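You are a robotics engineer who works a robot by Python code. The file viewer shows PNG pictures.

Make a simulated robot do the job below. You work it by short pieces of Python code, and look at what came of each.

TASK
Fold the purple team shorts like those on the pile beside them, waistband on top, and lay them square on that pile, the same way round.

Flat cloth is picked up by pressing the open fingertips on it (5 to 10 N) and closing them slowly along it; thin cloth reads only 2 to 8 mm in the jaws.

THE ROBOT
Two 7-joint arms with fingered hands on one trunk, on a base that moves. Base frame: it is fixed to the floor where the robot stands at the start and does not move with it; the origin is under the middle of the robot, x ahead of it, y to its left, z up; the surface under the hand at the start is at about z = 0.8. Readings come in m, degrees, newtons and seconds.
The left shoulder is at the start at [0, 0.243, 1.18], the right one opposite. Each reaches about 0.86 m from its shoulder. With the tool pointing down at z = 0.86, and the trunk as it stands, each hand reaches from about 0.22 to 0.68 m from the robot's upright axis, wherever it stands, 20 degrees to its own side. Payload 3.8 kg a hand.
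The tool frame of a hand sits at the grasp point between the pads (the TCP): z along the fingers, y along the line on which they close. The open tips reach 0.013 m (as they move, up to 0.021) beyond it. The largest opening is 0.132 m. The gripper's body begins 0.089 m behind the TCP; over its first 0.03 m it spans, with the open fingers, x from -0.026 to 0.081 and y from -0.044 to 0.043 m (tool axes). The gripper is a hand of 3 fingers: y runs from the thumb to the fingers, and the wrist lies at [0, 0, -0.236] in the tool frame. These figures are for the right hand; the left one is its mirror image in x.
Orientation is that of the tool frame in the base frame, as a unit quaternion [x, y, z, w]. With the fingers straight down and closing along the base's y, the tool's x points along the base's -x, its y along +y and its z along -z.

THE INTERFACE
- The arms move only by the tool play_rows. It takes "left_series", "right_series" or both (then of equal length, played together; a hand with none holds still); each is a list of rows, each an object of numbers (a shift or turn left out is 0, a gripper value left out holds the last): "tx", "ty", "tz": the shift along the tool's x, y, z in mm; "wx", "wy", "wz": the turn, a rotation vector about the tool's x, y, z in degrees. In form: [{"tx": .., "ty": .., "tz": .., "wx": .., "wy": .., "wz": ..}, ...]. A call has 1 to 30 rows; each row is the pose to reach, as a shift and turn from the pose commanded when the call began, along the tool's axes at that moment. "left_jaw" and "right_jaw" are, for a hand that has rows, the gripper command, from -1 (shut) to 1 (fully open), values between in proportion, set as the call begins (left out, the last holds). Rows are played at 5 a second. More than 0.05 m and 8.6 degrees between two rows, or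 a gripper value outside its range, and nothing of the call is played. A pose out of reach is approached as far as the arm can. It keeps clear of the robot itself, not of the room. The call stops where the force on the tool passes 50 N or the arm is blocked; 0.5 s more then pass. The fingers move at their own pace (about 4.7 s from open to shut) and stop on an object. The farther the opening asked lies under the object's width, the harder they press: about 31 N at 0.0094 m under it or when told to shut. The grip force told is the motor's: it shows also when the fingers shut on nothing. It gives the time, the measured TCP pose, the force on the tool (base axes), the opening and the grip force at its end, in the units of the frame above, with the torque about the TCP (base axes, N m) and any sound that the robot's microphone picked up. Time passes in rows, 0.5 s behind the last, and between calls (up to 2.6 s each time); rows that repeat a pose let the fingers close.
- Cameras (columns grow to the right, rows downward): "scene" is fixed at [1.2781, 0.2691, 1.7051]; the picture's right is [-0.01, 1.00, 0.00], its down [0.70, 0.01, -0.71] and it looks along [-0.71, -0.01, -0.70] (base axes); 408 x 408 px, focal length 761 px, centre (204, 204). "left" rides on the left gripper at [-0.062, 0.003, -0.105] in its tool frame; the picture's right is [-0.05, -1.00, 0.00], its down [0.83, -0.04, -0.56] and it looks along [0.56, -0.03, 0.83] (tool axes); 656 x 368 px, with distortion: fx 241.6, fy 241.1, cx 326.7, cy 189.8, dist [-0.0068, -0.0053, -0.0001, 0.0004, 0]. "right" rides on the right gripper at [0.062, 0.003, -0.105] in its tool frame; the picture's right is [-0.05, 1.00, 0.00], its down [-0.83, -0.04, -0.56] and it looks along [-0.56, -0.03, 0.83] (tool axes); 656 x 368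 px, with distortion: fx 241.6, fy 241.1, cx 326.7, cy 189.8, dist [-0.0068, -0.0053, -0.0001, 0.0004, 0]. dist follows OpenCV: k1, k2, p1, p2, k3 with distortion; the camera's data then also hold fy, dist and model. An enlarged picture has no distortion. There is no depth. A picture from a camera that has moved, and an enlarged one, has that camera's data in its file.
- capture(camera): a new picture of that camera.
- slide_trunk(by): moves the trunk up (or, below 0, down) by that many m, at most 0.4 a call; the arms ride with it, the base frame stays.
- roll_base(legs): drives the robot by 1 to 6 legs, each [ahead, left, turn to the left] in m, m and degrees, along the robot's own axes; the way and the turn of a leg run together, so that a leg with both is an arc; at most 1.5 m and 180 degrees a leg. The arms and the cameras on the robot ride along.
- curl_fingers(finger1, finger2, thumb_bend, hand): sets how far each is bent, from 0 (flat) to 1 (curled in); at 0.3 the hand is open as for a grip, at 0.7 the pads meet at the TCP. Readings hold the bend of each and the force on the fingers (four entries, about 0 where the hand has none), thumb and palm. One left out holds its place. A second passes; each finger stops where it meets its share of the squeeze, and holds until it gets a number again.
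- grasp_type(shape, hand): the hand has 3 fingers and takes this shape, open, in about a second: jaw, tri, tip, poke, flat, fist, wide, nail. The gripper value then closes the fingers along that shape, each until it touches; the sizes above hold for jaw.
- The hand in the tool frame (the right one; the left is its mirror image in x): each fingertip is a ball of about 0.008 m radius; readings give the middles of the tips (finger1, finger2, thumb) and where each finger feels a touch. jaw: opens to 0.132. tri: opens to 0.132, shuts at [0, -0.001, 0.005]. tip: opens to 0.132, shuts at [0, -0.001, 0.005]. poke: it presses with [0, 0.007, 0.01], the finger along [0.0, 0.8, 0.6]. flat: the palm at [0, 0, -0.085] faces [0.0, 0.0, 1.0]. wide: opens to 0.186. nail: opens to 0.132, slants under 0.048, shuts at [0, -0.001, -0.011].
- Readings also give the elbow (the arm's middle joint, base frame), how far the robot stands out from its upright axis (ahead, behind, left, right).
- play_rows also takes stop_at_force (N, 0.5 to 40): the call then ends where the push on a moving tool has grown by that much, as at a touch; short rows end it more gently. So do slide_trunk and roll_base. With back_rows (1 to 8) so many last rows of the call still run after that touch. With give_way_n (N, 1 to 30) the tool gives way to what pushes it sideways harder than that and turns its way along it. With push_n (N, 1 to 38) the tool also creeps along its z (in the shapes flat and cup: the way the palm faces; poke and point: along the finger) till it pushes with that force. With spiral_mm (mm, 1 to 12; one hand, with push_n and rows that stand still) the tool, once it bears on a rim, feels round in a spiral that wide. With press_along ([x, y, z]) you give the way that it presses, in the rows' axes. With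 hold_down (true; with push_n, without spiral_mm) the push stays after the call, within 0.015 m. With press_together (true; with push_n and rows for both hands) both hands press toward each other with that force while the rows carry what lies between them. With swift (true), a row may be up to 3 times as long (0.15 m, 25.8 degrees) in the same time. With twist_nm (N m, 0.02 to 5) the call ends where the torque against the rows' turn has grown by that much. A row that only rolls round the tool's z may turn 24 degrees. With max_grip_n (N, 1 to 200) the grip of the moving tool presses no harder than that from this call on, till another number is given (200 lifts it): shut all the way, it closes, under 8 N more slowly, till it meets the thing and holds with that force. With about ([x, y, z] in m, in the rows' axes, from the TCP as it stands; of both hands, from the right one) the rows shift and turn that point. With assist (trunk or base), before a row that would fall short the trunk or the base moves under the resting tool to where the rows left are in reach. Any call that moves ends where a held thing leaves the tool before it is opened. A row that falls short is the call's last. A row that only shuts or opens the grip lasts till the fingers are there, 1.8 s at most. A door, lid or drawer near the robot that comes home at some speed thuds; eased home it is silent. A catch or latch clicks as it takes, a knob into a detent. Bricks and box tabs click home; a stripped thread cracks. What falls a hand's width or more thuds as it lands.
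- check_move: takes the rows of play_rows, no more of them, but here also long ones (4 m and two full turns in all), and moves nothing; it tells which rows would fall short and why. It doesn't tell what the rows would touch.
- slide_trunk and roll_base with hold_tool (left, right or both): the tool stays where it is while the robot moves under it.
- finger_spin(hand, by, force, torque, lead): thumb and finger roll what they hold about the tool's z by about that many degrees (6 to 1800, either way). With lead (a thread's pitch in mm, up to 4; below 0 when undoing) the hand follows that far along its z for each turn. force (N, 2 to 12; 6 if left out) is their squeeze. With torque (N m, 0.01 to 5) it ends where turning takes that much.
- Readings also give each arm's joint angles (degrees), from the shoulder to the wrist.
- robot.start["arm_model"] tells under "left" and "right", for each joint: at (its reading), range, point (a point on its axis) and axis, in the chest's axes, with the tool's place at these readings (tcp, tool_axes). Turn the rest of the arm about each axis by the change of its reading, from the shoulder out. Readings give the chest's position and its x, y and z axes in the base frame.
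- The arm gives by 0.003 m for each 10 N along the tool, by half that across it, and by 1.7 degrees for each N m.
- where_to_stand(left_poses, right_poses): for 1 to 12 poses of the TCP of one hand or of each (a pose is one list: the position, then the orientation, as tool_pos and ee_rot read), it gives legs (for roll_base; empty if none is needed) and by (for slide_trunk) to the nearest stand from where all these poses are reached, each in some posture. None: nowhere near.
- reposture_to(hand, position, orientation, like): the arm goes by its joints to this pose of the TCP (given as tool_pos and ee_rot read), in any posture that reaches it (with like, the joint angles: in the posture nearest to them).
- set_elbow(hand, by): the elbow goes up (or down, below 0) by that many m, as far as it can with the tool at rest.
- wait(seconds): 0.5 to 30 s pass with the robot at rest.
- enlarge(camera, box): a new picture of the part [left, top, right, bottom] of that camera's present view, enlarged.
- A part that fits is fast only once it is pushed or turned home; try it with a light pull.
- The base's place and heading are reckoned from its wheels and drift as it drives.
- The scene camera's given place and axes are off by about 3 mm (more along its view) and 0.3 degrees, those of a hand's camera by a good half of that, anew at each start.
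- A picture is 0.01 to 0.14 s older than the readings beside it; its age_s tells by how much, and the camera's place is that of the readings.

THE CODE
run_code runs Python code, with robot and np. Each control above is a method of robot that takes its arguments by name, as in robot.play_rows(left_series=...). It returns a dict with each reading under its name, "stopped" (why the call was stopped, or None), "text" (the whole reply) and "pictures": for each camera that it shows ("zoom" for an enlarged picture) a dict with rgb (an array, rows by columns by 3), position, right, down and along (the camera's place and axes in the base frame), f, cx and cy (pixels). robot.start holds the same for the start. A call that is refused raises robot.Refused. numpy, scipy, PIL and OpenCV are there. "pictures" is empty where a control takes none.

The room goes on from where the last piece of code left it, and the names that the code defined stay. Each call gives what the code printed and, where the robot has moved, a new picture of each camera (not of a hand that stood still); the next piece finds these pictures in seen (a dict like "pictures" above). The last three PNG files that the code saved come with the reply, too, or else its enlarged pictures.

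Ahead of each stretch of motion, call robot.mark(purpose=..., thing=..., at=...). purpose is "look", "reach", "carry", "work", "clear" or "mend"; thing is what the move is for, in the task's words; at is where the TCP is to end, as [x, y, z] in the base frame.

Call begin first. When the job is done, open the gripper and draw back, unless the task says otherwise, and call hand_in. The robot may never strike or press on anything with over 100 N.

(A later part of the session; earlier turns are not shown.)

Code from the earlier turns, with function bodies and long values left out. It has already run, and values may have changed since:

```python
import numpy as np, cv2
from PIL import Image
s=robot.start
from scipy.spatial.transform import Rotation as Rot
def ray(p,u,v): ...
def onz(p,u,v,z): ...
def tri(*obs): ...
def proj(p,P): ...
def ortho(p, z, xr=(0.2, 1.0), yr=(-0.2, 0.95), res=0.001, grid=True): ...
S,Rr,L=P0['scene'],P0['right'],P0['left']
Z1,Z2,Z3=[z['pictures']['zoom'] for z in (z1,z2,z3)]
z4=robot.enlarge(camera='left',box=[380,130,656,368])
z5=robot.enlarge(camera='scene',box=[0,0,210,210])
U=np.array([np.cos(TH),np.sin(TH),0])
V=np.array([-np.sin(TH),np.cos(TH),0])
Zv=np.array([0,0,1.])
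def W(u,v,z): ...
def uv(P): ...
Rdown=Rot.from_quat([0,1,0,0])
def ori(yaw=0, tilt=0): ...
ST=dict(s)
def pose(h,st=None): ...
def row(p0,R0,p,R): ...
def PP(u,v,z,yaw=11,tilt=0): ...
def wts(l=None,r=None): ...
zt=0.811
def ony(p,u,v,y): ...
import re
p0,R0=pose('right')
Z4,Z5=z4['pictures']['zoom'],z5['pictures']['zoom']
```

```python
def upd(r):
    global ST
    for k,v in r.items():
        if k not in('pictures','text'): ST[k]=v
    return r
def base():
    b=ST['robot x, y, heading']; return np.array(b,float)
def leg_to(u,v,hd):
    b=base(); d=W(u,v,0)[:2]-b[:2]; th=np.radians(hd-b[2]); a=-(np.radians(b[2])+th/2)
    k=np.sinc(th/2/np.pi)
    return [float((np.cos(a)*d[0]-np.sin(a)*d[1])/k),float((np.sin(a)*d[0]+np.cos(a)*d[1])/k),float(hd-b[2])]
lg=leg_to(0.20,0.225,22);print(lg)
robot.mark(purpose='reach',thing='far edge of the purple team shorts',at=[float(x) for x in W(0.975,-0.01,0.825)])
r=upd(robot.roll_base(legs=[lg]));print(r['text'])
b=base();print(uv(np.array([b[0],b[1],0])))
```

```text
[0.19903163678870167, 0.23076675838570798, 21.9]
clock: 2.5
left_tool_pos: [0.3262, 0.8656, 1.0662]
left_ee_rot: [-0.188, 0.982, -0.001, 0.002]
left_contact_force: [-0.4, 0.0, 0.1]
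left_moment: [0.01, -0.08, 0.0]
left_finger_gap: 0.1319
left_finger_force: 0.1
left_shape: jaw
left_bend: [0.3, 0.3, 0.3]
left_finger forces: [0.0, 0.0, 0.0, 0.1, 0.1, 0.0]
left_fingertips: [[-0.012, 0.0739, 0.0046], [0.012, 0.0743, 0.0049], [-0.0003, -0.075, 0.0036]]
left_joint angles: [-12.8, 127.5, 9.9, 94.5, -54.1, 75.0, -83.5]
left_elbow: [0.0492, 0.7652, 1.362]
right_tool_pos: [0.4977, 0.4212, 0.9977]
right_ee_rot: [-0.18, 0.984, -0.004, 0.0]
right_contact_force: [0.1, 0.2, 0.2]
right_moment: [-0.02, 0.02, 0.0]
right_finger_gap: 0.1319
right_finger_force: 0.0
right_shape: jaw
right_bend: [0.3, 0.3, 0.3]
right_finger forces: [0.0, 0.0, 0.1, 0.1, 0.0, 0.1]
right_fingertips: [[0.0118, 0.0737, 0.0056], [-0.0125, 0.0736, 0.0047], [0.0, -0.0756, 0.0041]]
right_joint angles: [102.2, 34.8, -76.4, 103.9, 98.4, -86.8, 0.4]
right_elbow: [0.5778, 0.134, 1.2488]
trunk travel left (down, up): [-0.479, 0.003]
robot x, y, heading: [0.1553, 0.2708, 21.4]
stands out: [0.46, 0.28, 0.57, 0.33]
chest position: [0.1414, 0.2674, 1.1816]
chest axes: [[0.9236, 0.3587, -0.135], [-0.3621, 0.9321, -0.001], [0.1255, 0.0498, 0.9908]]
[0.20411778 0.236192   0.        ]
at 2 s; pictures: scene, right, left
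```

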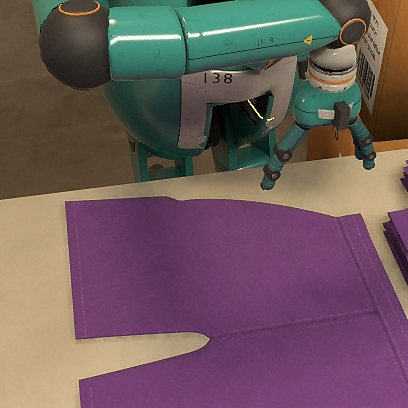

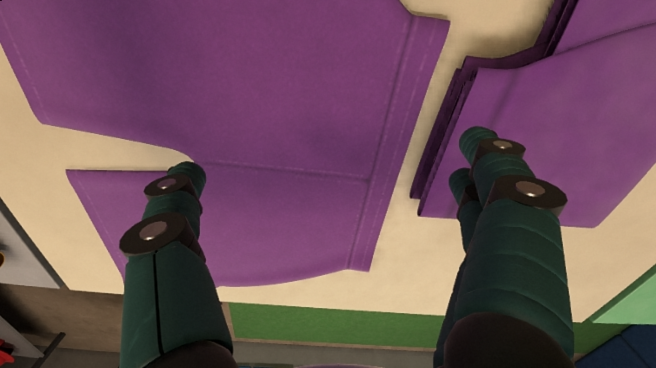

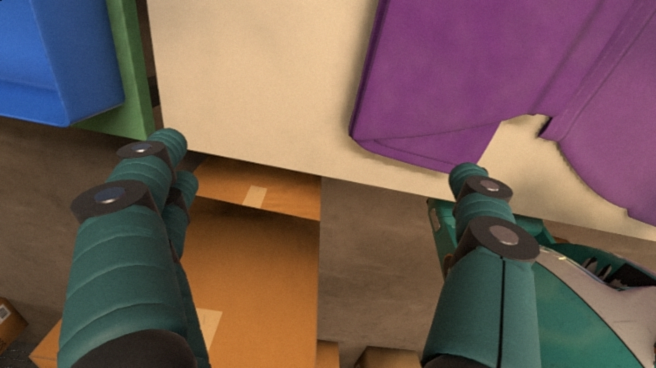

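```python
P1=dict(seen)
def orthoT(p,z,ur=(0.28,1.06),vr=(-0.22,0.9),res=0.001,grid=True,gain=1.0):
    us=np.arange(ur[1],ur[0],-res);vs=np.arange(vr[1],vr[0],-res)
    Vv,Uu=np.meshgrid(vs,us)
    P=Uu[...,None]*U+Vv[...,None]*V+z*Zv
    a,b=proj(p,P)
    im=cv2.remap(np.ascontiguousarray(p['rgb']),a.astype(np.float32),b.astype(np.float32),cv2.INTER_CUBIC)
    im=np.clip(im.astype(float)*gain,0,255).astype(np.uint8)
    if grid:
        o=im.copy()
        for x in np.arange(np.ceil(ur[0]*10)/10,ur[1],0.1):
            r=int(round((ur[1]-x)/res));cv2.line(o,(0,r),(im.shape[1],r),(255,255,255),1)
            for q in (im,o): cv2.putText(q,'%.1f'%x,(2,r-2),0,0.45,(255,255,0),1)
        for y in np.arange(np.ceil(vr[0]*10)/10,vr[1],0.1):
            c=int(round((vr[1]-y)/res));cv2.line(o,(c,0),(c,im.shape[0]),(255,255,255),1)
            for q in (im,o): cv2.putText(q,'%.1f'%y,(c+2,12),0,0.45,(255,255,0),1)
        im=cv2.addWeighted(im,0.75,o,0.25,0)
    return im
def save(n,im): Image.fromarray(im).save(n+'.png')
save('a',orthoT(P1['right'],0.81))
za=robot.enlarge(camera='right',box=[380,0,656,260])['pictures']['zoom']
zb=robot.enlarge(camera='left',box=[330,0,600,200])['pictures']['zoom']
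save('b',za['rgb']);save('c',zb['rgb'])
```

```text
at 2 s; pictures: a.png, b.png, c.png
```

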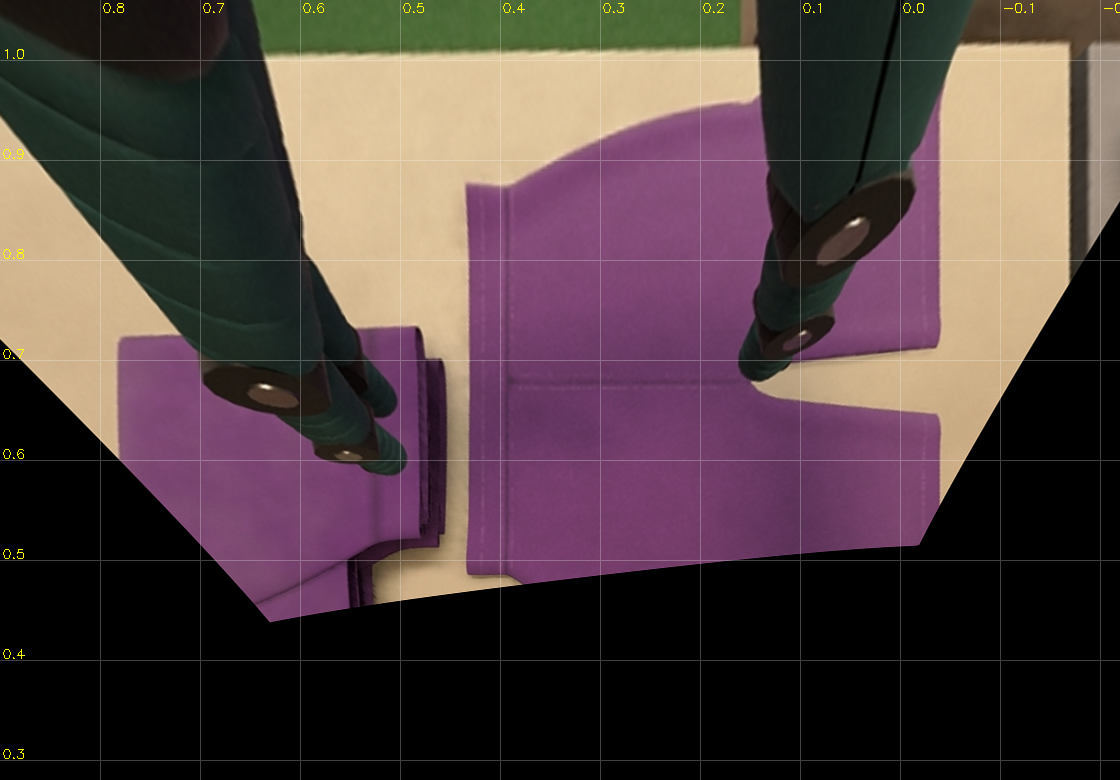

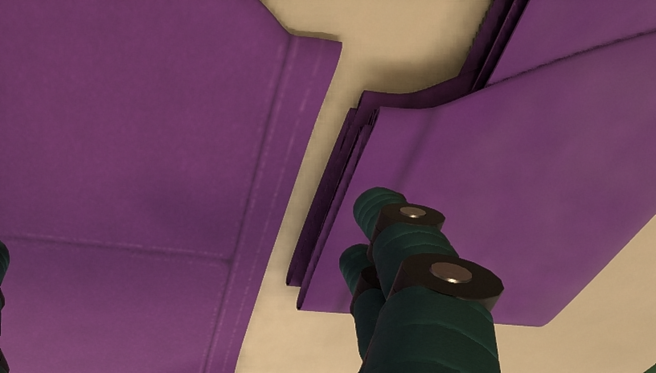

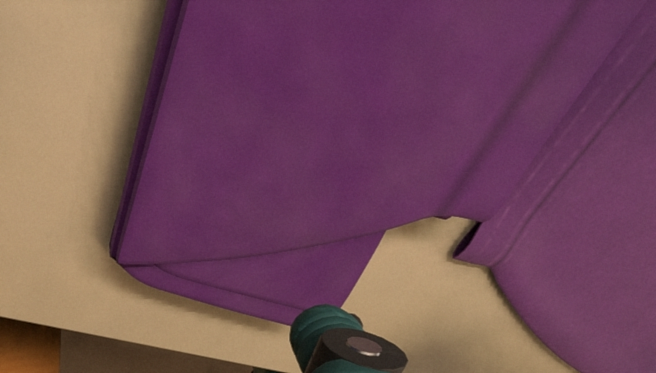

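```python
def T(*o):
    X,e=tri(*o);return uv(X).round(4),e
print('pile waist near',T((Z3,349,103),(za,380,108),(Z2,356,184)))
print('pile fold near',T((Z1,253,295),(zb,117,262)))
print('own waist near',T((Z3,425,161),(za,341,43),(Z2,288,187)))
print('own band near',T((Z3,491,152),(za,290,35),(Z2,228,196),(zb,490,265)))
print('seam top',T((S,376,312),(Rr,631,215),(za,232,261)))
print('far waist',T((Rr,620,283),(P1['right'],369,271)))
print('near hem in',T((S,76,339),(Rr,367.5,247),(P1['right'],40,123)))
print('far hem in',T((S,79.5,380),(Rr,374,271),(P1['right'],66,170)))
print('table far right corner',T((Rr,338,349),(P1['right'],68,290)))
for z in (0.835,0.845):
  print(z,[uv(onz(za,*q,z)).round(3) for q in ((380,108),(298,309),(543,326),(485,88))],[uv(onz(zb,*q,z)).round(3) for q in ((117,262),(185,0),(387,231))],[uv(onz(Z1,*q,z)).round(3) for q in ((253,295),(35,0),(550,103),(500,268),(462,158))])
# arm model
AM=s['arm_model']
def fk(h,q,full=False):
    m=AM[h];R=np.eye(3);t=np.zeros(3);pts=[];axs=[]
    for i in range(7):
        a=np.array(m['axis'][i]);a/=np.linalg.norm(a);p=np.array(m['point'][i])
        pts.append(R@p+t);axs.append(R@a)
        Ri=Rot.from_rotvec(a*np.radians(q[i]-m['at'][i])).as_matrix()
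        t=R@(p-Ri@p)+t;R=R@Ri
    P=R@np.array(m['tcp'])+t;Rt=R@np.array(m['tool_axes']).T
    return (P,Rt,np.array(pts),np.array(axs)) if full else (P,Rt)
def chest(st=None):
    st=st or ST
    return np.array(st['chest position']),np.array(st['chest axes']).T
for h in ('left','right'):
    P,Rt=fk(h,ST[h+'_joint angles']);c,C=chest()
    print(h,c+C@P,ST[h+'_tool_pos'],Rot.from_matrix(C@Rt).as_quat().round(3),ST[h+'_ee_rot'])
```

```text
pile waist near (array([0.5192, 0.4612, 0.8487]), [0.004, 0.0036, 0.002])
pile fold near (array([0.4231, 0.7341, 0.8366]), [0.0022, 0.0022])
own waist near (array([0.4849, 0.4322, 0.8171]), [0.0029, 0.0032, 0.0013])
own band near (array([0.4838, 0.3965, 0.8057]), [0.0016, 0.0025, 0.0078, 0.0075])
seam top (array([0.6781, 0.3909, 0.8048]), [0.0047, 0.0073, 0.0051])
far waist (array([0.8775, 0.4377, 0.8055]), [0.0022, 0.0022])
near hem in (array([ 0.6444, -0.047 ,  0.8031]), [0.0037, 0.0046, 0.005])
far hem in (array([ 0.7139, -0.0454,  0.8031]), [0.0037, 0.0047, 0.0056])
table far right corner (array([ 1.0438, -0.1966,  0.7923]), [0.0037, 0.0037])
0.835 [array([0.522, 0.466, 0.835]), array([0.714, 0.469, 0.835]), array([0.704, 0.741, 0.835]), array([0.501, 0.534, 0.835])] [array([0.425, 0.734, 0.835]), array([0.594, 0.743, 0.835]), array([0.499, 0.536, 0.835])] [array([0.42 , 0.737, 0.835]), array([0.606, 0.75 , 0.835]), array([0.517, 0.468, 0.835]), array([0.416, 0.534, 0.835]), array([0.494, 0.535, 0.835])]
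0.845 [array([0.522, 0.461, 0.845]), array([0.707, 0.463, 0.845]), array([0.697, 0.725, 0.845]), array([0.502, 0.526, 0.845])] [array([0.428, 0.736, 0.845]), array([0.592, 0.744, 0.845]), array([0.5  , 0.544, 0.845])] [array([0.423, 0.727, 0.845]), array([0.603, 0.739, 0.845]), array([0.517, 0.466, 0.845]), array([0.419, 0.53 , 0.845]), array([0.495, 0.531, 0.845])]
left [0.32616254 0.86597769 1.06625329] [0.3262, 0.8656, 1.0662] [-0.188  0.982 -0.001  0.002] [-0.188, 0.982, -0.001, 0.002]
right [0.49742177 0.42133095 0.99740303] [0.4977, 0.4212, 0.9977] [-0.181  0.983 -0.004 -0.001] [-0.18, 0.984, -0.004, 0.0]
at 2 s; pictures: none, as the robot has not moved
```

```python
from scipy.optimize import least_squares
def ik(h,P,R,q0,ch=None,w=0.002):
    c,C=ch or chest()
    Pl=C.T@(np.array(P)-c);Rl=C.T@R.as_matrix()
    rg=np.array(AM[h]['range'],float);lo=rg[:,0]+3;hi=rg[:,1]-3
    q0=np.clip(np.array(q0,float),lo+1e-3,hi-1e-3)
    def f(q):
        p,Rt=fk(h,q)
        return np.r_[(p-Pl)*10,Rot.from_matrix(Rt@Rl.T).as_rotvec()*2,w*np.radians(q-q0)]
    o=least_squares(f,q0,bounds=(lo,hi),max_nfev=60)
    return o.x,np.linalg.norm(o.fun[:3])/10,np.degrees(np.linalg.norm(o.fun[3:6])/2)
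c,C=chest()
for dz in (0,-0.05):
  for tilt in (10,15,20,25):
    for h,P in (('right',W(0.975,-0.005,0.818)),('left',W(0.86,0.40,0.818))):
        q,e,er=ik(h,P,ori(11,tilt),ST[h+'_joint angles'],(c+[0,0,dz],C))
        print(dz,tilt,h,q.round(0),round(e,4),round(er,1))
zc=robot.enlarge(camera='left',box=[480,180,656,320])['pictures']['zoom']
zd=robot.enlarge(camera='scene',box=[100,60,310,220])['pictures']['zoom']
```

```text
0 10 right [ 80.  31. -72.  11.  89. -59. -85.] 0.0256 7.4
0 10 left [-63. 144.  55. 109. -93.  18. -37.] 0.2678 29.6
0 15 right [ 79.  31. -74.  11.  91. -56. -85.] 0.0172 4.8
0 15 left [-63. 144.  55. 110. -99.  17. -32.] 0.2662 26.8
0 20 right [ 78.  31. -70.  11.  87. -53. -84.] 0.0087 2.4
0 20 left [ -63.  144.   54.  110. -106.   16.  -26.] 0.2648 24.3
0 25 right [ 78.  31. -76.  11.  92. -50. -84.] 0.0001 0.0
0 25 left [ -63.  144.   54.  111. -114.   16.  -19.] 0.2637 21.9
-0.05 10 right [ 84.  33. -72.  11.  89. -65. -85.] 0.0203 6.2
-0.05 10 left [-63. 144.  59. 108. -89.  21. -40.] 0.2406 30.5
-0.05 15 right [ 84.  33. -73.  11.  90. -62. -85.] 0.0118 3.5
-0.05 15 left [-63. 144.  58. 109. -95.  20. -35.] 0.2387 27.8
-0.05 20 right [ 83.  32. -72.  11.  89. -59. -85.] 0.0032 0.9
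-0.05 20 left [ -63.  144.   58.  109. -101.   19.  -30.] 0.2369 25.2
-0.05 25 right [ 81.  42. -80.  32.  88. -53. -71.] 0.0 0.0
-0.05 25 left [ -63.  144.   57.  110. -109.   18.  -24.] 0.2355 22.9
at 2 s; pictures: 113_zoom.png, 114_zoom.png
```

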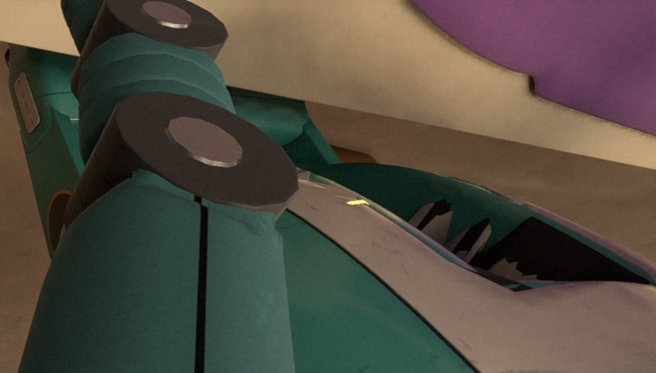

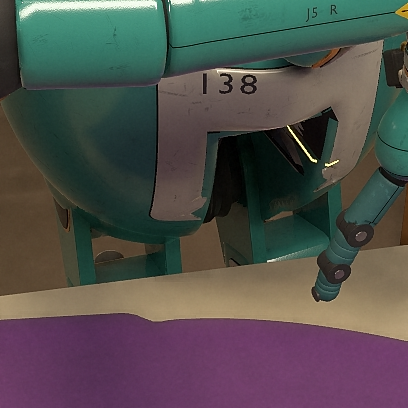

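```python
for px in ((380,165),(430,171),(480,182),(560,205)):
    print(px,[uv(onz(zc,*px,z)).round(3) for z in (0.80,0.85,0.88)])
from scipy.spatial.transform import Slerp
def chk(lp=None,rp=None):
    kw={}
    for h,pp in (('left',lp),('right',rp)):
        if pp:
            p0,R0=CMD[h]; kw[h+'_series']=[row(p0,R0,p,R) for p,R in pp]
    return robot.check_move(**kw)['text']
CMD={h:pose(h) for h in ('left','right')}
for tilt in (15,20,25):
    print(tilt,'R',chk(rp=[(W(0.9,0.05,0.92),ori(11,tilt)),(W(0.975,-0.005,0.818),ori(11,tilt))]))
    print(tilt,'L',chk(lp=[(W(0.8,0.45,0.95),ori(11,tilt)),(W(0.86,0.40,0.818),ori(11,tilt))]))
rng=np.random.default_rng(0)
def multi(h,P,R,ch=None,n=16):
    rg=np.array(AM[h]['range'],float);out=[]
    for i in range(n):
        q0=np.array([60,40,0,50,0,0,0])+rng.uniform(-1,1,7)*np.array([50,35,110,30,140,70,150])
        q,e,er=ik(h,P,R,q0,ch)
        if e<0.002 and er<1: out.append(q)
    return out
for q in multi('left',W(0.86,0.40,0.818),ori(11,25),(c+[0,0,-0.05],C)): print(q.round(0))
```

```text
(380, 165) [array([0.293, 0.187, 0.8  ]), array([0.327, 0.27 , 0.85 ]), array([0.348, 0.32 , 0.88 ])]
(430, 171) [array([0.297, 0.14 , 0.8  ]), array([0.331, 0.229, 0.85 ]), array([0.351, 0.282, 0.88 ])]
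(480, 182) [array([0.296, 0.086, 0.8  ]), array([0.33 , 0.182, 0.85 ]), array([0.35, 0.24, 0.88])]
(560, 205) [array([ 0.289, -0.011,  0.8  ]), array([0.323, 0.099, 0.85 ]), array([0.344, 0.164, 0.88 ])]
15 R right hand would fall short: row 2 (row 2: the arm is stretched; short by 0.051 m and 0.0 degrees; the last pose is in reach with the trunk moved by -0.15 m; with assist the robot looks for a place from which the rows are in reach)
right fingertips at the last pose, as now bent (base frame): [[0.934, 0.252, 0.81], [0.957, 0.256, 0.816], [0.974, 0.108, 0.814]]
15 L left hand would fall short: row 1, 2 (row 1: joint 1, 2 at its end (1 is at the shoulder); short by 0.227 m and 8.0 degrees; the last pose is in reach with the trunk moved by -0.1 m; with assist the robot looks for a place from which the rows are in reach)
left fingertips at the last pose, as now bent (base frame): [[0.766, 0.631, 0.817], [0.743, 0.627, 0.811], [0.783, 0.483, 0.815]]
20 R right hand would fall short: row 2 (row 2: the arm is stretched; short by 0.024 m and 0.0 degrees; the last pose is in reach with the trunk moved by -0.1 m; with assist the robot looks for a place from which the rows are in reach)
right fingertips at the last pose, as now bent (base frame): [[0.935, 0.252, 0.809], [0.957, 0.257, 0.817], [0.974, 0.108, 0.814]]
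20 L left hand would fall short: row 1, 2 (row 1: joint 1, 2 at its end (1 is at the shoulder); short by 0.215 m and 10.0 degrees; another posture of the arm reaches the last pose; with assist the robot looks for a place from which the rows are in reach)
left fingertips at the last pose, as now bent (base frame): [[0.766, 0.631, 0.818], [0.744, 0.627, 0.81], [0.783, 0.483, 0.815]]
25 R every row is in reach
right fingertips at the last pose, as now bent (base frame): [[0.935, 0.252, 0.808], [0.957, 0.257, 0.819], [0.974, 0.108, 0.814]]
25 L left hand would fall short: row 1, 2 (row 1: joint 1, 2 at its end (1 is at the shoulder); short by 0.203 m and 12.0 degrees; another posture of the arm reaches the last pose; with assist the robot looks for a place from which the rows are in reach)
left fingertips at the last pose, as now bent (base frame): [[0.766, 0.631, 0.819], [0.745, 0.627, 0.809], [0.784, 0.483, 0.815]]
[  98.   23. -105.   50.   94.  -47.  132.]
[  69.    6.  -18.   49. -161.   79.  -71.]
[ 77.  19. -54.  50.  50. -69. 124.]
[ 68.  -7.  10.  49.  -7. -80.  96.]
[ 71. -15.  33.  50. -26. -78.  86.]
[  80.   20.  -61.   50. -123.   66.  -54.]
[  88.   23.  -81.   50. -107.   58.  -49.]
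[  76.  -20.   50.   50.  142.   74. -100.]
[ 69.   6. -18.  49.  19. -79. 109.]
[ 72.  13. -36.  50.  35. -75. 117.]
[ 69.   7. -22.  49.  23. -78. 111.]
[ 70. -13.  28.  50. 158.  79. -92.]
at 2 s; pictures: scene
```

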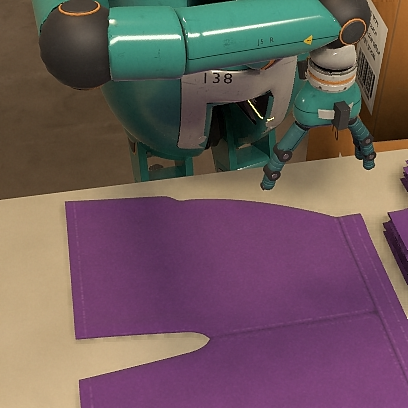

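```python
from scipy.interpolate import CubicSpline, PchipInterpolator
def jaw(g): return float(np.clip(2*g/0.132-1,-1,1))
def ease(n):
    t=np.arange(1,n+1)/n
    return 0.35*t+0.65*(3*t**2-2*t**3)
def path(h,wps,n):
    p0,R0=CMD[h];Ps=np.array([p0]+[w[0] for w in wps]);Rs=Rot.concatenate([R0]+[w[1] for w in wps])
    d=np.linalg.norm(np.diff(Ps,axis=0),axis=1)+0.15*np.array([(Rs[i].inv()*Rs[i+1]).magnitude() for i in range(len(wps))])+1e-6
    k=np.r_[0,np.cumsum(d)]/d.sum();k[-1]=1
    t=np.clip(ease(n),0,1)
    Pp=PchipInterpolator(k,Ps)(t);Rp=Slerp(k,Rs)(t)
    return [(Pp[i],Rp[i]) for i in range(n)]
def brief(r):
    print('stopped:',r['stopped'],'t',r['clock'])
    for h in ('left','right'):
        print(h,'uvz',uv(np.array(r[h+'_tool_pos'])).round(4),'F',r[h+'_contact_force'],'gap',r[h+'_finger_gap'],'grip',r[h+'_finger_force'],'ff',r[h+'_finger forces'],'q',r[h+'_joint angles'])
    print('trunk',r['trunk travel left (down, up)'],'chest',r['chest position'])
def play(lp=None,rp=None,check=True,**kw):
    a={}
    for h,pp in (('left',lp),('right',rp)):
        if pp:
            p0,R0=CMD[h]; a[h+'_series']=[row(p0,R0,p,R) for p,R in pp]
    if check:
        t=robot.check_move(**a)['text']
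        if 'every row is in reach' not in t: print(t); raise RuntimeError('not in reach')
    r=upd(robot.play_rows(**a,**kw))
    for h,pp in (('left',lp),('right',rp)):
        if pp: CMD[h]=pose(h) if (r['stopped'] or 'push_n' in kw) else pp[-1]
    brief(r); return r
def sync():
    for h in ('left','right'): CMD[h]=pose(h)
sync()
robot.mark(purpose='reach',thing='far hem corner of the purple team shorts',at=[float(x) for x in W(0.972,0.0,0.815)])
r=play(rp=path('right',[(W(0.78,0.13,0.98),ori(11,14)),(W(0.945,0.0,0.885),ori(11,30))],16),right_jaw=jaw(0.052))
print(r['right_fingertips'],r['right_bend'])
robot.mark(purpose='reach',thing='far waistband corner of the purple team shorts',at=[float(x) for x in W(0.858,0.395,0.815)])
tp=PP(0.82,0.41,0.94,11,24)
r=upd(robot.reposture_to(hand='left',position=tp[:3],orientation=tp[3:],like=[88,28,-80,60,-105,62,-52]));brief(r);CMD['left']=pose('left')
print(r['left_elbow'])
```

```text
stopped: None t 6.8
left uvz [0.4849 0.7856 1.0671] F [-0.4, 0.2, 0.1] gap 0.1319 grip 0.1 ff [0.0, 0.1, 0.0, 0.1, 0.0, 0.0] q [-12.4, 127.4, 9.8, 94.6, -54.2, 75.1, -83.4]
right uvz [9.450e-01 1.000e-04 8.848e-01] F [-0.9, -0.3, -0.8] gap 0.0518 grip 0.1 ff [0.0, 0.0, 0.0, 0.0, 0.0, 0.0] q [79.1, 55.7, -79.9, 61.3, 74.5, -50.5, -49.3]
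trunk [-0.479, 0.003] chest [0.141, 0.2657, 1.1811]
[[0.0119, 0.0327, 0.0053], [-0.0123, 0.0334, 0.0057], [-0.0003, -0.0352, 0.0041]] [0.55, 0.55, 0.54]
stopped: None t 11.4
left uvz [0.8196 0.4097 0.9396] F [-0.5, -0.4, 0.0] gap 0.1319 grip 0.1 ff [0.0, 0.1, 0.0, 0.0, 0.0, 0.0] q [87.5, 34.0, -71.1, 70.7, -111.8, 71.0, -42.8]
right uvz [9.454e-01 1.000e-04 8.849e-01] F [-0.9, -0.3, -1.0] gap 0.0518 grip 0.1 ff [0.1, 0.1, 0.0, 0.0, 0.0, 0.0] q [79.7, 55.5, -81.5, 60.8, 75.5, -49.7, -49.4]
trunk [-0.479, 0.003] chest [0.1402, 0.2652, 1.1818]
[0.3661, 0.676, 1.1678]
at 11 s; pictures: scene, right, left
```

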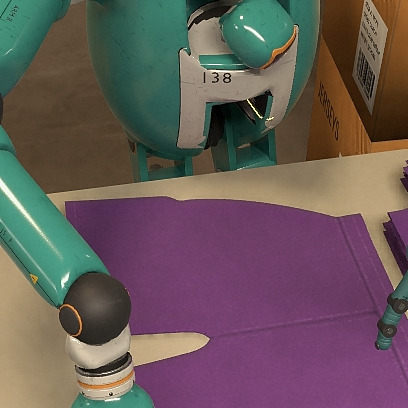

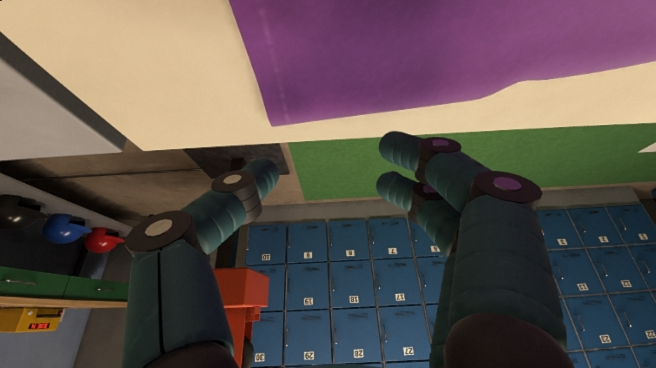

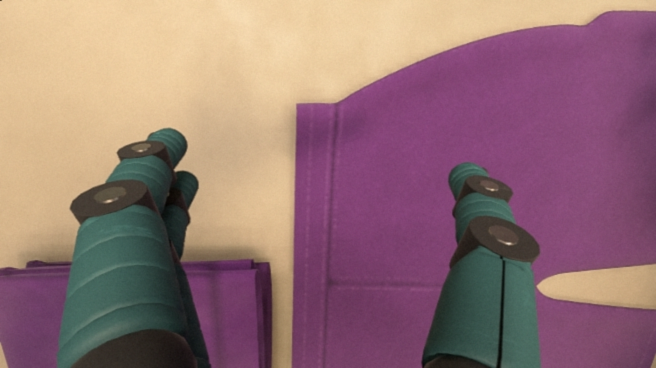

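```python
P2=dict(seen)
R2,L2=P2['right'],P2['left']
for z in (0.800,0.805,0.81):
    print(z,'hem',uv(onz(R2,273,126,z)).round(4),'edge',uv(onz(R2,400,110,z)).round(4),'tablecorner',uv(onz(R2,143,150,z)).round(4),'waist',uv(onz(L2,297,103,z)).round(4),'band',uv(onz(L2,337,103,z)).round(4),'seam',uv(onz(L2,330,286,z)).round(4),'crotch',uv(onz(L2,537,287,z)).round(4))
print(T((L2,297,103),(P1['right'],369,271)))
print(T((L2,330,286),(za,232,261),(S,376,312)))
print(T((L2,537,287),(S,210,339)))
print(T((R2,273,126),(Rr,389,340)))
print(T((R2,143,150),(P1['right'],68,290),(Rr,338,349)))
print('notch',T((R2,520,82),(L2,585,25)))
print('pile far waist',T((L2,254,261),(za,298,309)))
save('a',orthoT(L2,0.805));save('b',orthoT(R2,0.805))
```

```text
0.8 hem [ 1.0034 -0.0453  0.8   ] edge [0.9919 0.0629 0.8   ] tablecorner [ 1.0277 -0.1805  0.8   ] waist [0.8785 0.4411 0.8   ] band [0.8806 0.4    0.8   ] seam [0.6747 0.3965 0.8   ] crotch [0.6817 0.1464 0.8   ]
0.805 hem [ 0.9978 -0.0436  0.805 ] edge [0.9867 0.0608 0.805 ] tablecorner [ 1.0212 -0.1741  0.805 ] waist [0.8776 0.4406 0.805 ] band [0.8797 0.4002 0.805 ] seam [0.6778 0.3969 0.805 ] crotch [0.6846 0.1515 0.805 ]
0.81 hem [ 0.9922 -0.0419  0.81  ] edge [0.9815 0.0588 0.81  ] tablecorner [ 1.0148 -0.1678  0.81  ] waist [0.8767 0.44   0.81  ] band [0.8788 0.4005 0.81  ] seam [0.6808 0.3972 0.81  ] crotch [0.6875 0.1566 0.81  ]
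(array([0.8776, 0.4385, 0.8077]), [0.0019, 0.0019])
(array([0.6782, 0.3941, 0.8091]), [0.0035, 0.0011, 0.0038])
(array([0.6774, 0.1441, 0.8002]), [0.0038, 0.0038])
(array([ 1.0129, -0.0495,  0.7928]), [0.0018, 0.0018])
(array([ 1.0426, -0.1955,  0.7915]), [0.0028, 0.0051, 0.0024])
notch (array([0.9727, 0.149 , 0.7973]), [0.0008, 0.0008])
pile far waist (array([0.7184, 0.4747, 0.8297]), [0.0023, 0.0023])
at 11 s; pictures: a.png, b.png
```

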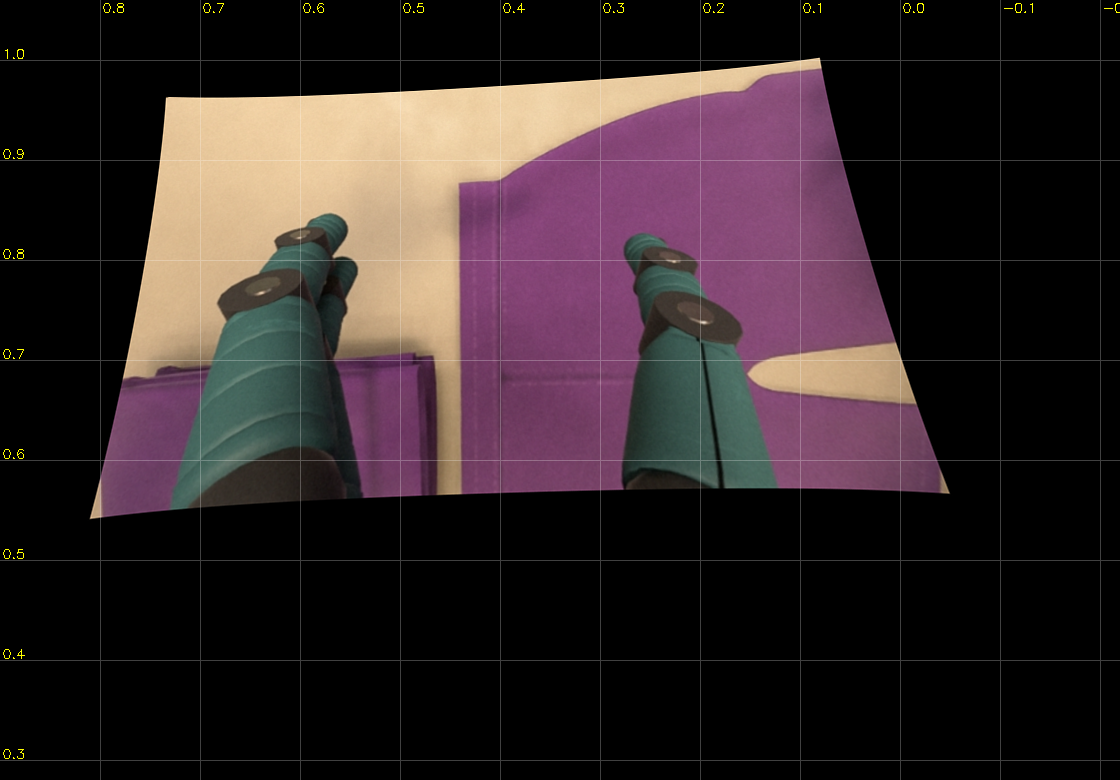

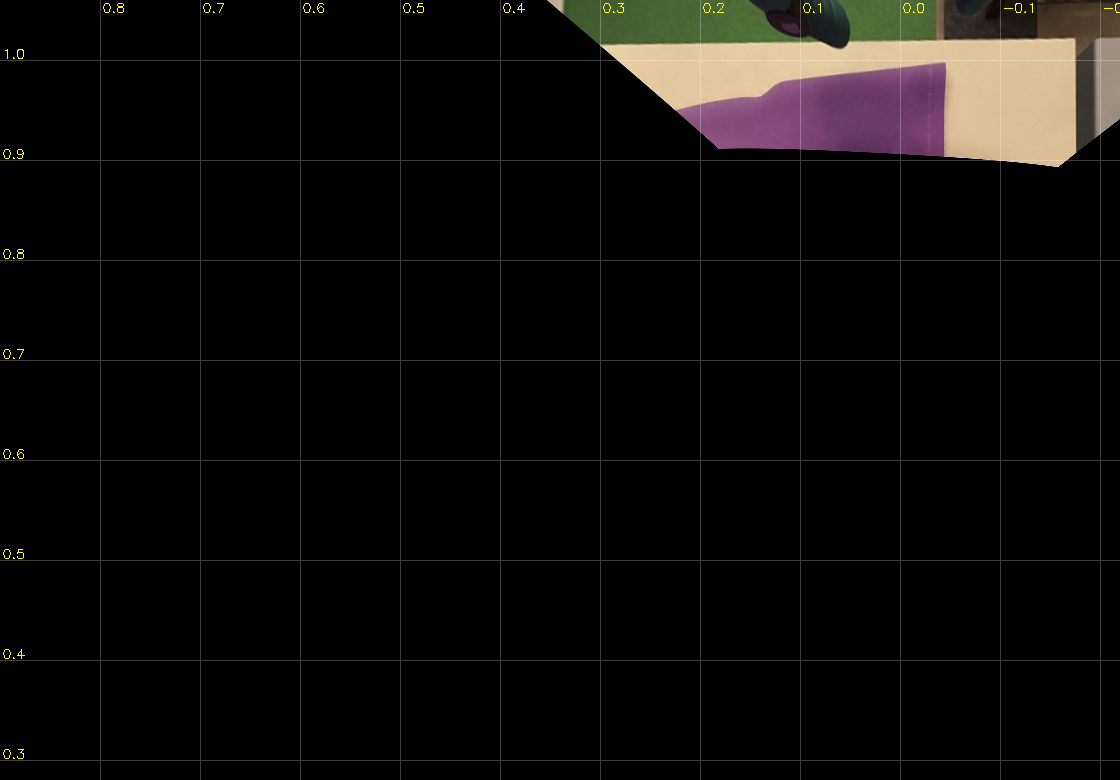

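```python
def oriR(yaw,tilt,roll): return Rot.from_rotvec(U*np.radians(roll))*ori(yaw,tilt)
def tips(h,P,R,t=None): return np.array([uv(P+R.apply(x)) for x in (t if t is not None else ST[h+'_fingertips'])])
tR=np.array(ST['right_fingertips']);tL=tR*np.array([-1,1,1])
RR=oriR(11,29,6.0);RL=oriR(11,27,5.5)
PR=W(0.972,0.001,0.829);PL=W(0.858,0.394,0.829)
print(tips('right',PR,RR,tR).round(4),tips('left',PL,RL,tL).round(4))
print(chk(lp=[(PL-[0,0,0.02],RL)],rp=[(PR-[0,0,0.02],RR)]))
n=15
r=play(lp=path('left',[(W(0.85,0.397,0.87),RL),(PL,RL)],n),rp=path('right',[(W(0.968,0.001,0.85),RR),(PR,RR)],n),left_jaw=jaw(0.052))
dn=RR.inv().apply([0,0,-1]);print(dn,RL.inv().apply([0,0,-1]))
r=play(lp=[(PL,RL)]*8,rp=[(PR,RR)]*8,push_n=7,press_along=[float(x) for x in dn])
print(r['text'])
for h in ('left','right'): print(tips(h,*pose(h)).round(4))
```

```text
[[ 0.9642  0.0346  0.8221]
 [ 0.9855  0.0341  0.8335]
 [ 0.9743 -0.0336  0.8219]] [[0.871  0.4265 0.8328]
 [0.8496 0.4283 0.8216]
 [0.8596 0.3593 0.8219]]
every row is in reach
left fingertips at the last pose, as now bent (base frame): [[0.766, 0.625, 0.817], [0.745, 0.622, 0.807], [0.783, 0.478, 0.799]]
right fingertips at the last pose, as now bent (base frame): [[0.94, 0.218, 0.802], [0.96, 0.221, 0.814], [0.963, 0.153, 0.802]]
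stopped: None t 15.0
left uvz [0.8575 0.3944 0.8295] F [-0.3, -0.4, 0.4] gap 0.0514 grip 0.1 ff [0.0, 0.0, 0.0, 0.1, 0.1, 0.0] q [83.0, 17.9, -77.6, 46.8, -119.6, 59.0, -47.5]
right uvz [0.9722 0.0011 0.8288] F [-0.8, -0.2, -0.8] gap 0.0518 grip 0.0 ff [0.1, 0.0, 0.0, 0.0, 0.0, 0.0] q [74.3, 43.8, -74.6, 36.9, 86.3, -44.3, -68.8]
trunk [-0.479, 0.003] chest [0.1402, 0.2652, 1.1818]
[ 0.48215378 -0.10452846  0.86982845] [ 0.45190042 -0.09584575  0.88690451]
stopped: None t 16.8
left uvz [0.8568 0.3935 0.8153] F [1.6, 0.4, 9.0] gap 0.0518 grip 0.0 ff [0.1, 0.0, 0.1, 0.0, 1.8, 0.1] q [81.7, 16.4, -77.9, 44.2, -119.9, 56.8, -48.1]
right uvz [9.724e-01 5.000e-04 8.161e-01] F [-1.7, -1.1, 10.3] gap 0.0514 grip 0.0 ff [0.0, 0.1, 0.0, 0.0, 10.6, 0.1] q [73.4, 40.9, -73.3, 31.8, 87.3, -43.4, -72.3]
trunk [-0.479, 0.003] chest [0.1384, 0.2652, 1.1821]
clock: 16.8
left_tool_pos: [0.766, 0.5498, 0.8153]
left_ee_rot: [-0.081, 0.968, 0.067, 0.229]
left_contact_force: [1.6, 0.4, 9.0]
left_mean force: [0.18, -0.48, 2.44]
left_moment: [-0.2, -0.13, 0.06]
left_finger_gap: 0.0518
left_finger_force: 0.0
left_shape: jaw
left_bend: [0.54, 0.54, 0.54]
left_finger forces: [0.1, 0.0, 0.1, 0.0, 1.8, 0.1]
left_fingertips: [[-0.0123, 0.034, 0.0051], [0.0114, 0.0342, 0.0046], [-0.0006, -0.0337, 0.0035]]
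left_touch: [-, -, [0.0052, -0.0378, 0.0145]]
left_joint angles: [81.7, 16.4, -77.9, 44.2, -119.9, 56.8, -48.1]
left_elbow: [0.39, 0.5949, 1.1042]
right_tool_pos: [0.9544, 0.186, 0.8161]
right_ee_rot: [-0.082, 0.963, 0.073, 0.246]
right_contact_force: [-1.7, -1.1, 10.3]
right_mean force: [-1.2, -0.58, 2.8]
right_moment: [-0.32, -0.27, 0.0]
right_finger_gap: 0.0514
right_finger_force: 0.0
right_shape: jaw
right_bend: [0.54, 0.55, 0.55]
right_finger forces: [0.0, 0.1, 0.0, 0.0, 10.6, 0.1]
right_fingertips: [[0.0122, 0.0334, 0.005], [-0.0123, 0.0334, 0.0057], [-0.0004, -0.0345, 0.0042]]
right_touch: [-, -, [0.0044, -0.0384, 0.0136]]
right_joint angles: [73.4, 40.9, -73.3, 31.8, 87.3, -43.4, -72.3]
right_elbow: [0.577, 0.047, 1.107]
left joints allow a turn about the tool's z of: [130.0, -240.0]
right joints allow a turn about the tool's z of: [240.0, -100.0]
trunk travel left (down, up): [-0.479, 0.003]
robot x, y, heading: [0.1545, 0.2686, 20.9]
stands out: [0.75, 0.28, 0.31, 0.44]
chest position: [0.1384, 0.2652, 1.1821]
chest axes: [[0.9246, 0.3583, -0.1293], [-0.3614, 0.9324, -0.0004], [0.1204, 0.0471, 0.9916]]
[[0.8702 0.4273 0.8195]
 [0.8489 0.4285 0.8092]
 [0.8589 0.3602 0.8094]]
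[[ 0.964   0.0347  0.8092]
 [ 0.9857  0.0337  0.8205]
 [ 0.9749 -0.0335  0.8092]]
at 17 s; pictures: scene, right, left
```

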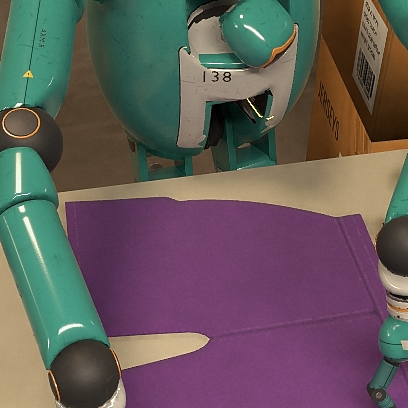

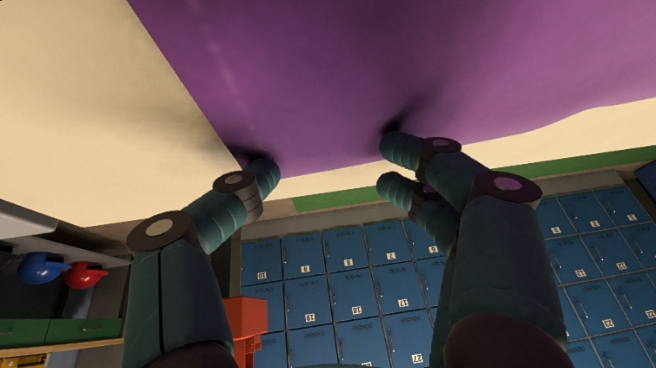

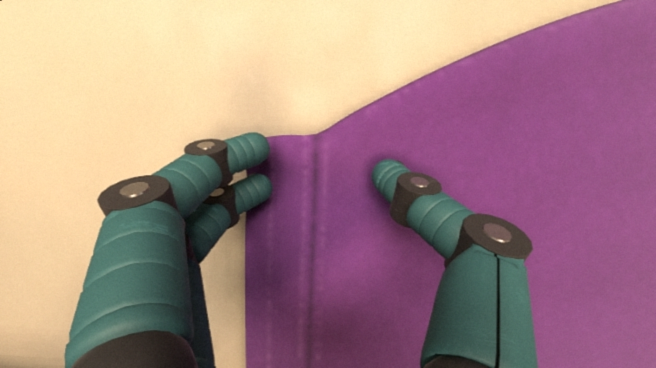

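```python
robot.mark(purpose='work',thing='pinch up the far edge of the purple team shorts',at=[float(x) for x in W(0.972,0.026,0.815)])
def rolled(h,deg,dv=0.0,n=3,hold=2,du=0.0):
    p,R=CMD[h];out=[]
    for t in list(np.arange(1,n+1)/n)+[1]*hold:
        out.append((p+V*dv*t+U*du*t,Rot.from_rotvec(U*np.radians(deg*t))*R))
    return out
def dnv(h='right'): return [float(x) for x in CMD[h][1].inv().apply([0,0,-1])]
r=play(lp=rolled('left',-1.2,n=2),rp=rolled('right',-1.5,n=2),push_n=7,press_along=dnv(),check=False)
for h in ('left','right'): print(r[h+'_moment'],r.get(h+'_touch'),tips(h,*pose(h)).round(4))
```

```text
stopped: None t 18.1
left uvz [0.8568 0.3943 0.8153] F [-1.4, -0.2, 4.5] gap 0.0525 grip 0.1 ff [0.0, 0.0, 0.0, 0.0, 1.0, 0.0] q [81.7, 17.1, -77.5, 45.1, -119.5, 56.8, -48.1]
right uvz [0.9725 0.0018 0.8159] F [-2.3, 0.0, 3.4] gap 0.0514 grip 0.0 ff [0.1, 0.1, 0.0, 0.0, 3.4, 0.0] q [74.0, 41.0, -74.5, 32.8, 85.6, -43.8, -70.0]
trunk [-0.479, 0.003] chest [0.1394, 0.2653, 1.1816]
[0.06, -0.05, 0.02] [None, None, [0.0054, -0.0398, 0.0145]] [[0.8701 0.4281 0.8191]
 [0.8488 0.4291 0.8088]
 [0.8586 0.3587 0.8078]]
[-0.04, -0.18, -0.01] [None, None, [0.005, -0.0384, 0.0145]] [[ 0.9643  0.0359  0.8082]
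 [ 0.986   0.035   0.8195]
 [ 0.9746 -0.033   0.8102]]
at 18 s; pictures: scene
```

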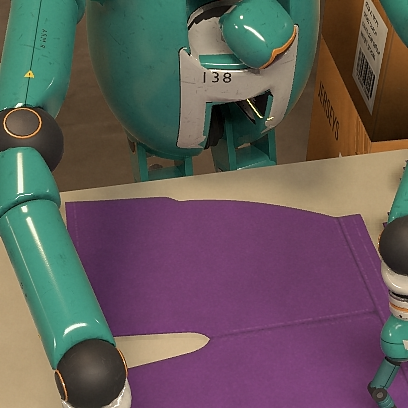

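```python
def closing(h,d0,d1,sgn,delta,dz=0.0,pre=1,hold=2,extra=0.0,cap=9.0,ax=None):
    ax=V if ax is None else ax
    p,R=CMD[h];out=[];r0=np.degrees(np.arctan(delta/d0))
    n=int(np.ceil((d0-d1)/0.0056))
    ds=[max(d1,d0-0.0056*(k+1)) for k in range(n)]+[d1]*hold
    for d in ds:
        rr=min(cap,np.degrees(np.arctan(delta/d)))-min(cap,r0)+extra
        out.append((p+ax*sgn*(d0-d)/2+Zv*dz,Rot.from_rotvec(U*np.radians(rr))*R))
    return out
r=play(lp=[(CMD['left'][0]-Zv*0.0011,CMD['left'][1])]*2,rp=[(CMD['right'][0]-Zv*0.0011,Rot.from_rotvec(U*np.radians(-0.3))*CMD['right'][1])]*2,check=False)
print(r['left_moment'],r['right_moment'])
r=play(lp=closing('left',0.068,0.044,-1,0.005),rp=closing('right',0.068,0.044,1,0.005),left_jaw=jaw(0.028),right_jaw=jaw(0.028),check=False)
for h in ('left','right'): print(r[h+'_moment'],r.get(h+'_touch'),tips(h,*pose(h)).round(4))
for h in ('left','right'): save('z'+h,robot.enlarge(camera=h,box=[190,60,470,230])['pictures']['zoom']['rgb'])
```

```text
stopped: None t 18.6
left uvz [0.8565 0.3941 0.8154] F [-0.7, -0.7, 5.6] gap 0.0514 grip 0.1 ff [0.1, 0.0, 0.1, 0.0, 0.3, 0.0] q [81.6, 17.1, -77.5, 45.0, -119.5, 56.7, -48.0]
right uvz [0.9725 0.002  0.8159] F [-1.9, -0.3, 4.1] gap 0.0514 grip 0.1 ff [0.1, 0.1, 0.0, 0.0, 3.3, 0.0] q [73.9, 40.8, -74.4, 32.4, 85.7, -43.8, -70.3]
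trunk [-0.479, 0.003] chest [0.139, 0.265, 1.1818]
[0.19, 0.02, 0.07] [-0.01, -0.18, 0.04]
stopped: None t 20.5
left uvz [0.8569 0.3812 0.815 ] F [-1.1, -0.9, 6.3] gap 0.0095 grip 1.5 ff [0.0, 0.0, 0.1, 0.1, 0.0, 0.0] q [82.6, 14.0, -78.7, 42.3, -120.6, 57.7, -47.3]
right uvz [0.9722 0.0125 0.815 ] F [-1.7, -1.0, 4.9] gap 0.0129 grip 1.8 ff [0.0, 0.0, 0.1, 0.0, 0.0, 0.0] q [73.5, 40.4, -73.1, 32.5, 86.7, -43.4, -70.7]
trunk [-0.479, 0.003] chest [0.139, 0.2649, 1.1818]
[0.1, -0.02, 0.04] None [[0.8699 0.3926 0.8174]
 [0.8476 0.3885 0.8076]
 [0.8582 0.3703 0.8109]]
[0.12, -0.13, 0.04] None [[ 9.636e-01  2.280e-02  8.079e-01]
 [ 9.850e-01  2.400e-02  8.180e-01]
 [ 9.731e-01 -6.000e-04  8.102e-01]]
at 20 s; pictures: scene, right, left, zleft.png, zright.png
```

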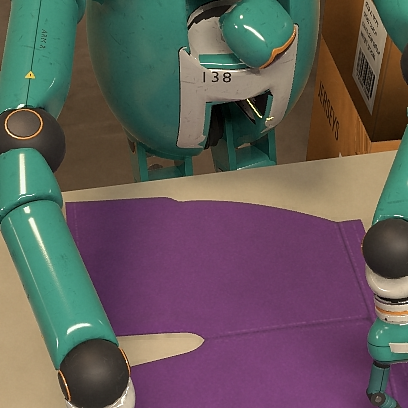

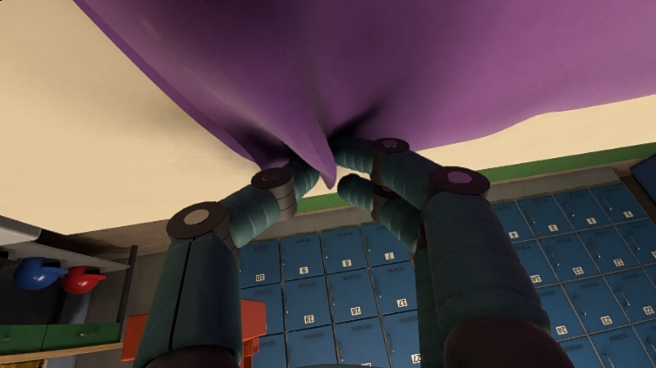

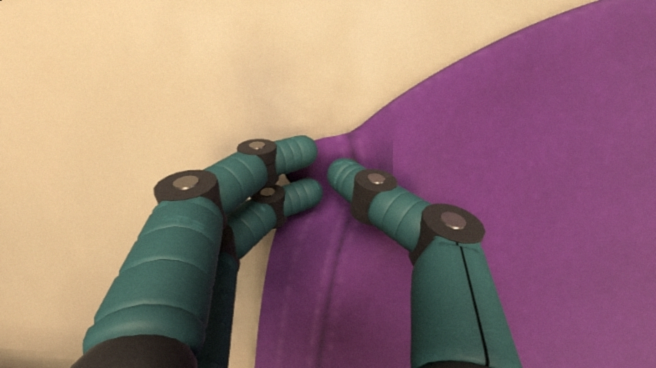

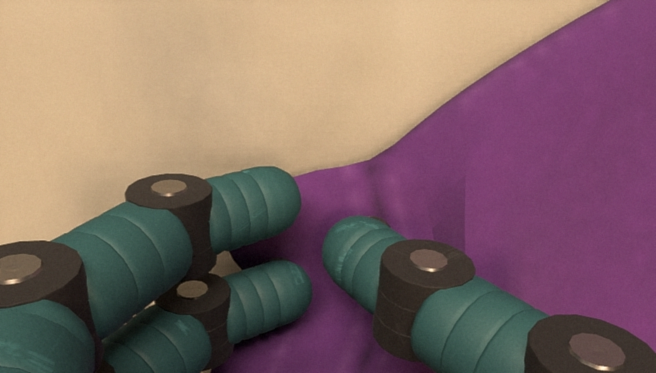

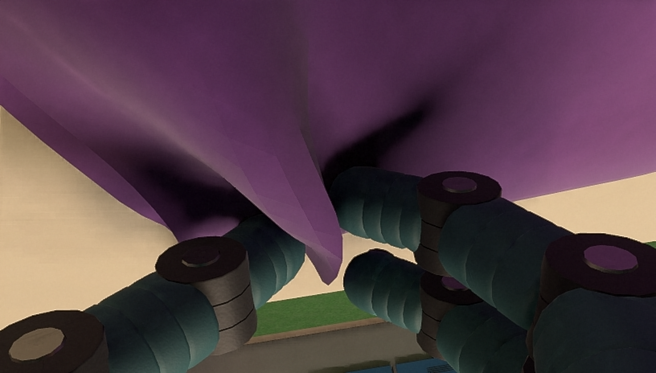

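```python
P3=dict(seen)
save('a',orthoT(P3['scene'],0.803,vr=(-0.2,0.6),ur=(0.3,0.8)))
z=robot.enlarge(camera='left',box=[250,90,440,260])['pictures']['zoom']['rgb']
save('b',np.clip((z.astype(float)-30)*1.8,0,255).astype(np.uint8))
save('c',orthoT(P3['left'],0.803,vr=(0.15,0.55),ur=(0.65,1.0),res=0.0005))
print(ST['left_bend'],ST['right_bend'],ST['left_fingertips'],ST['right_fingertips'])
```

```text
[0.69, 0.71, 0.67] [0.7, 0.68, 0.66] [[-0.0121, 0.0116, 0.0049], [0.012, 0.0064, 0.0031], [0.0001, -0.0113, 0.0031]] [[0.0115, 0.0094, 0.003], [-0.012, 0.0117, 0.0048], [0.0007, -0.0136, 0.0033]]
at 20 s; pictures: a.png, b.png, c.png
```

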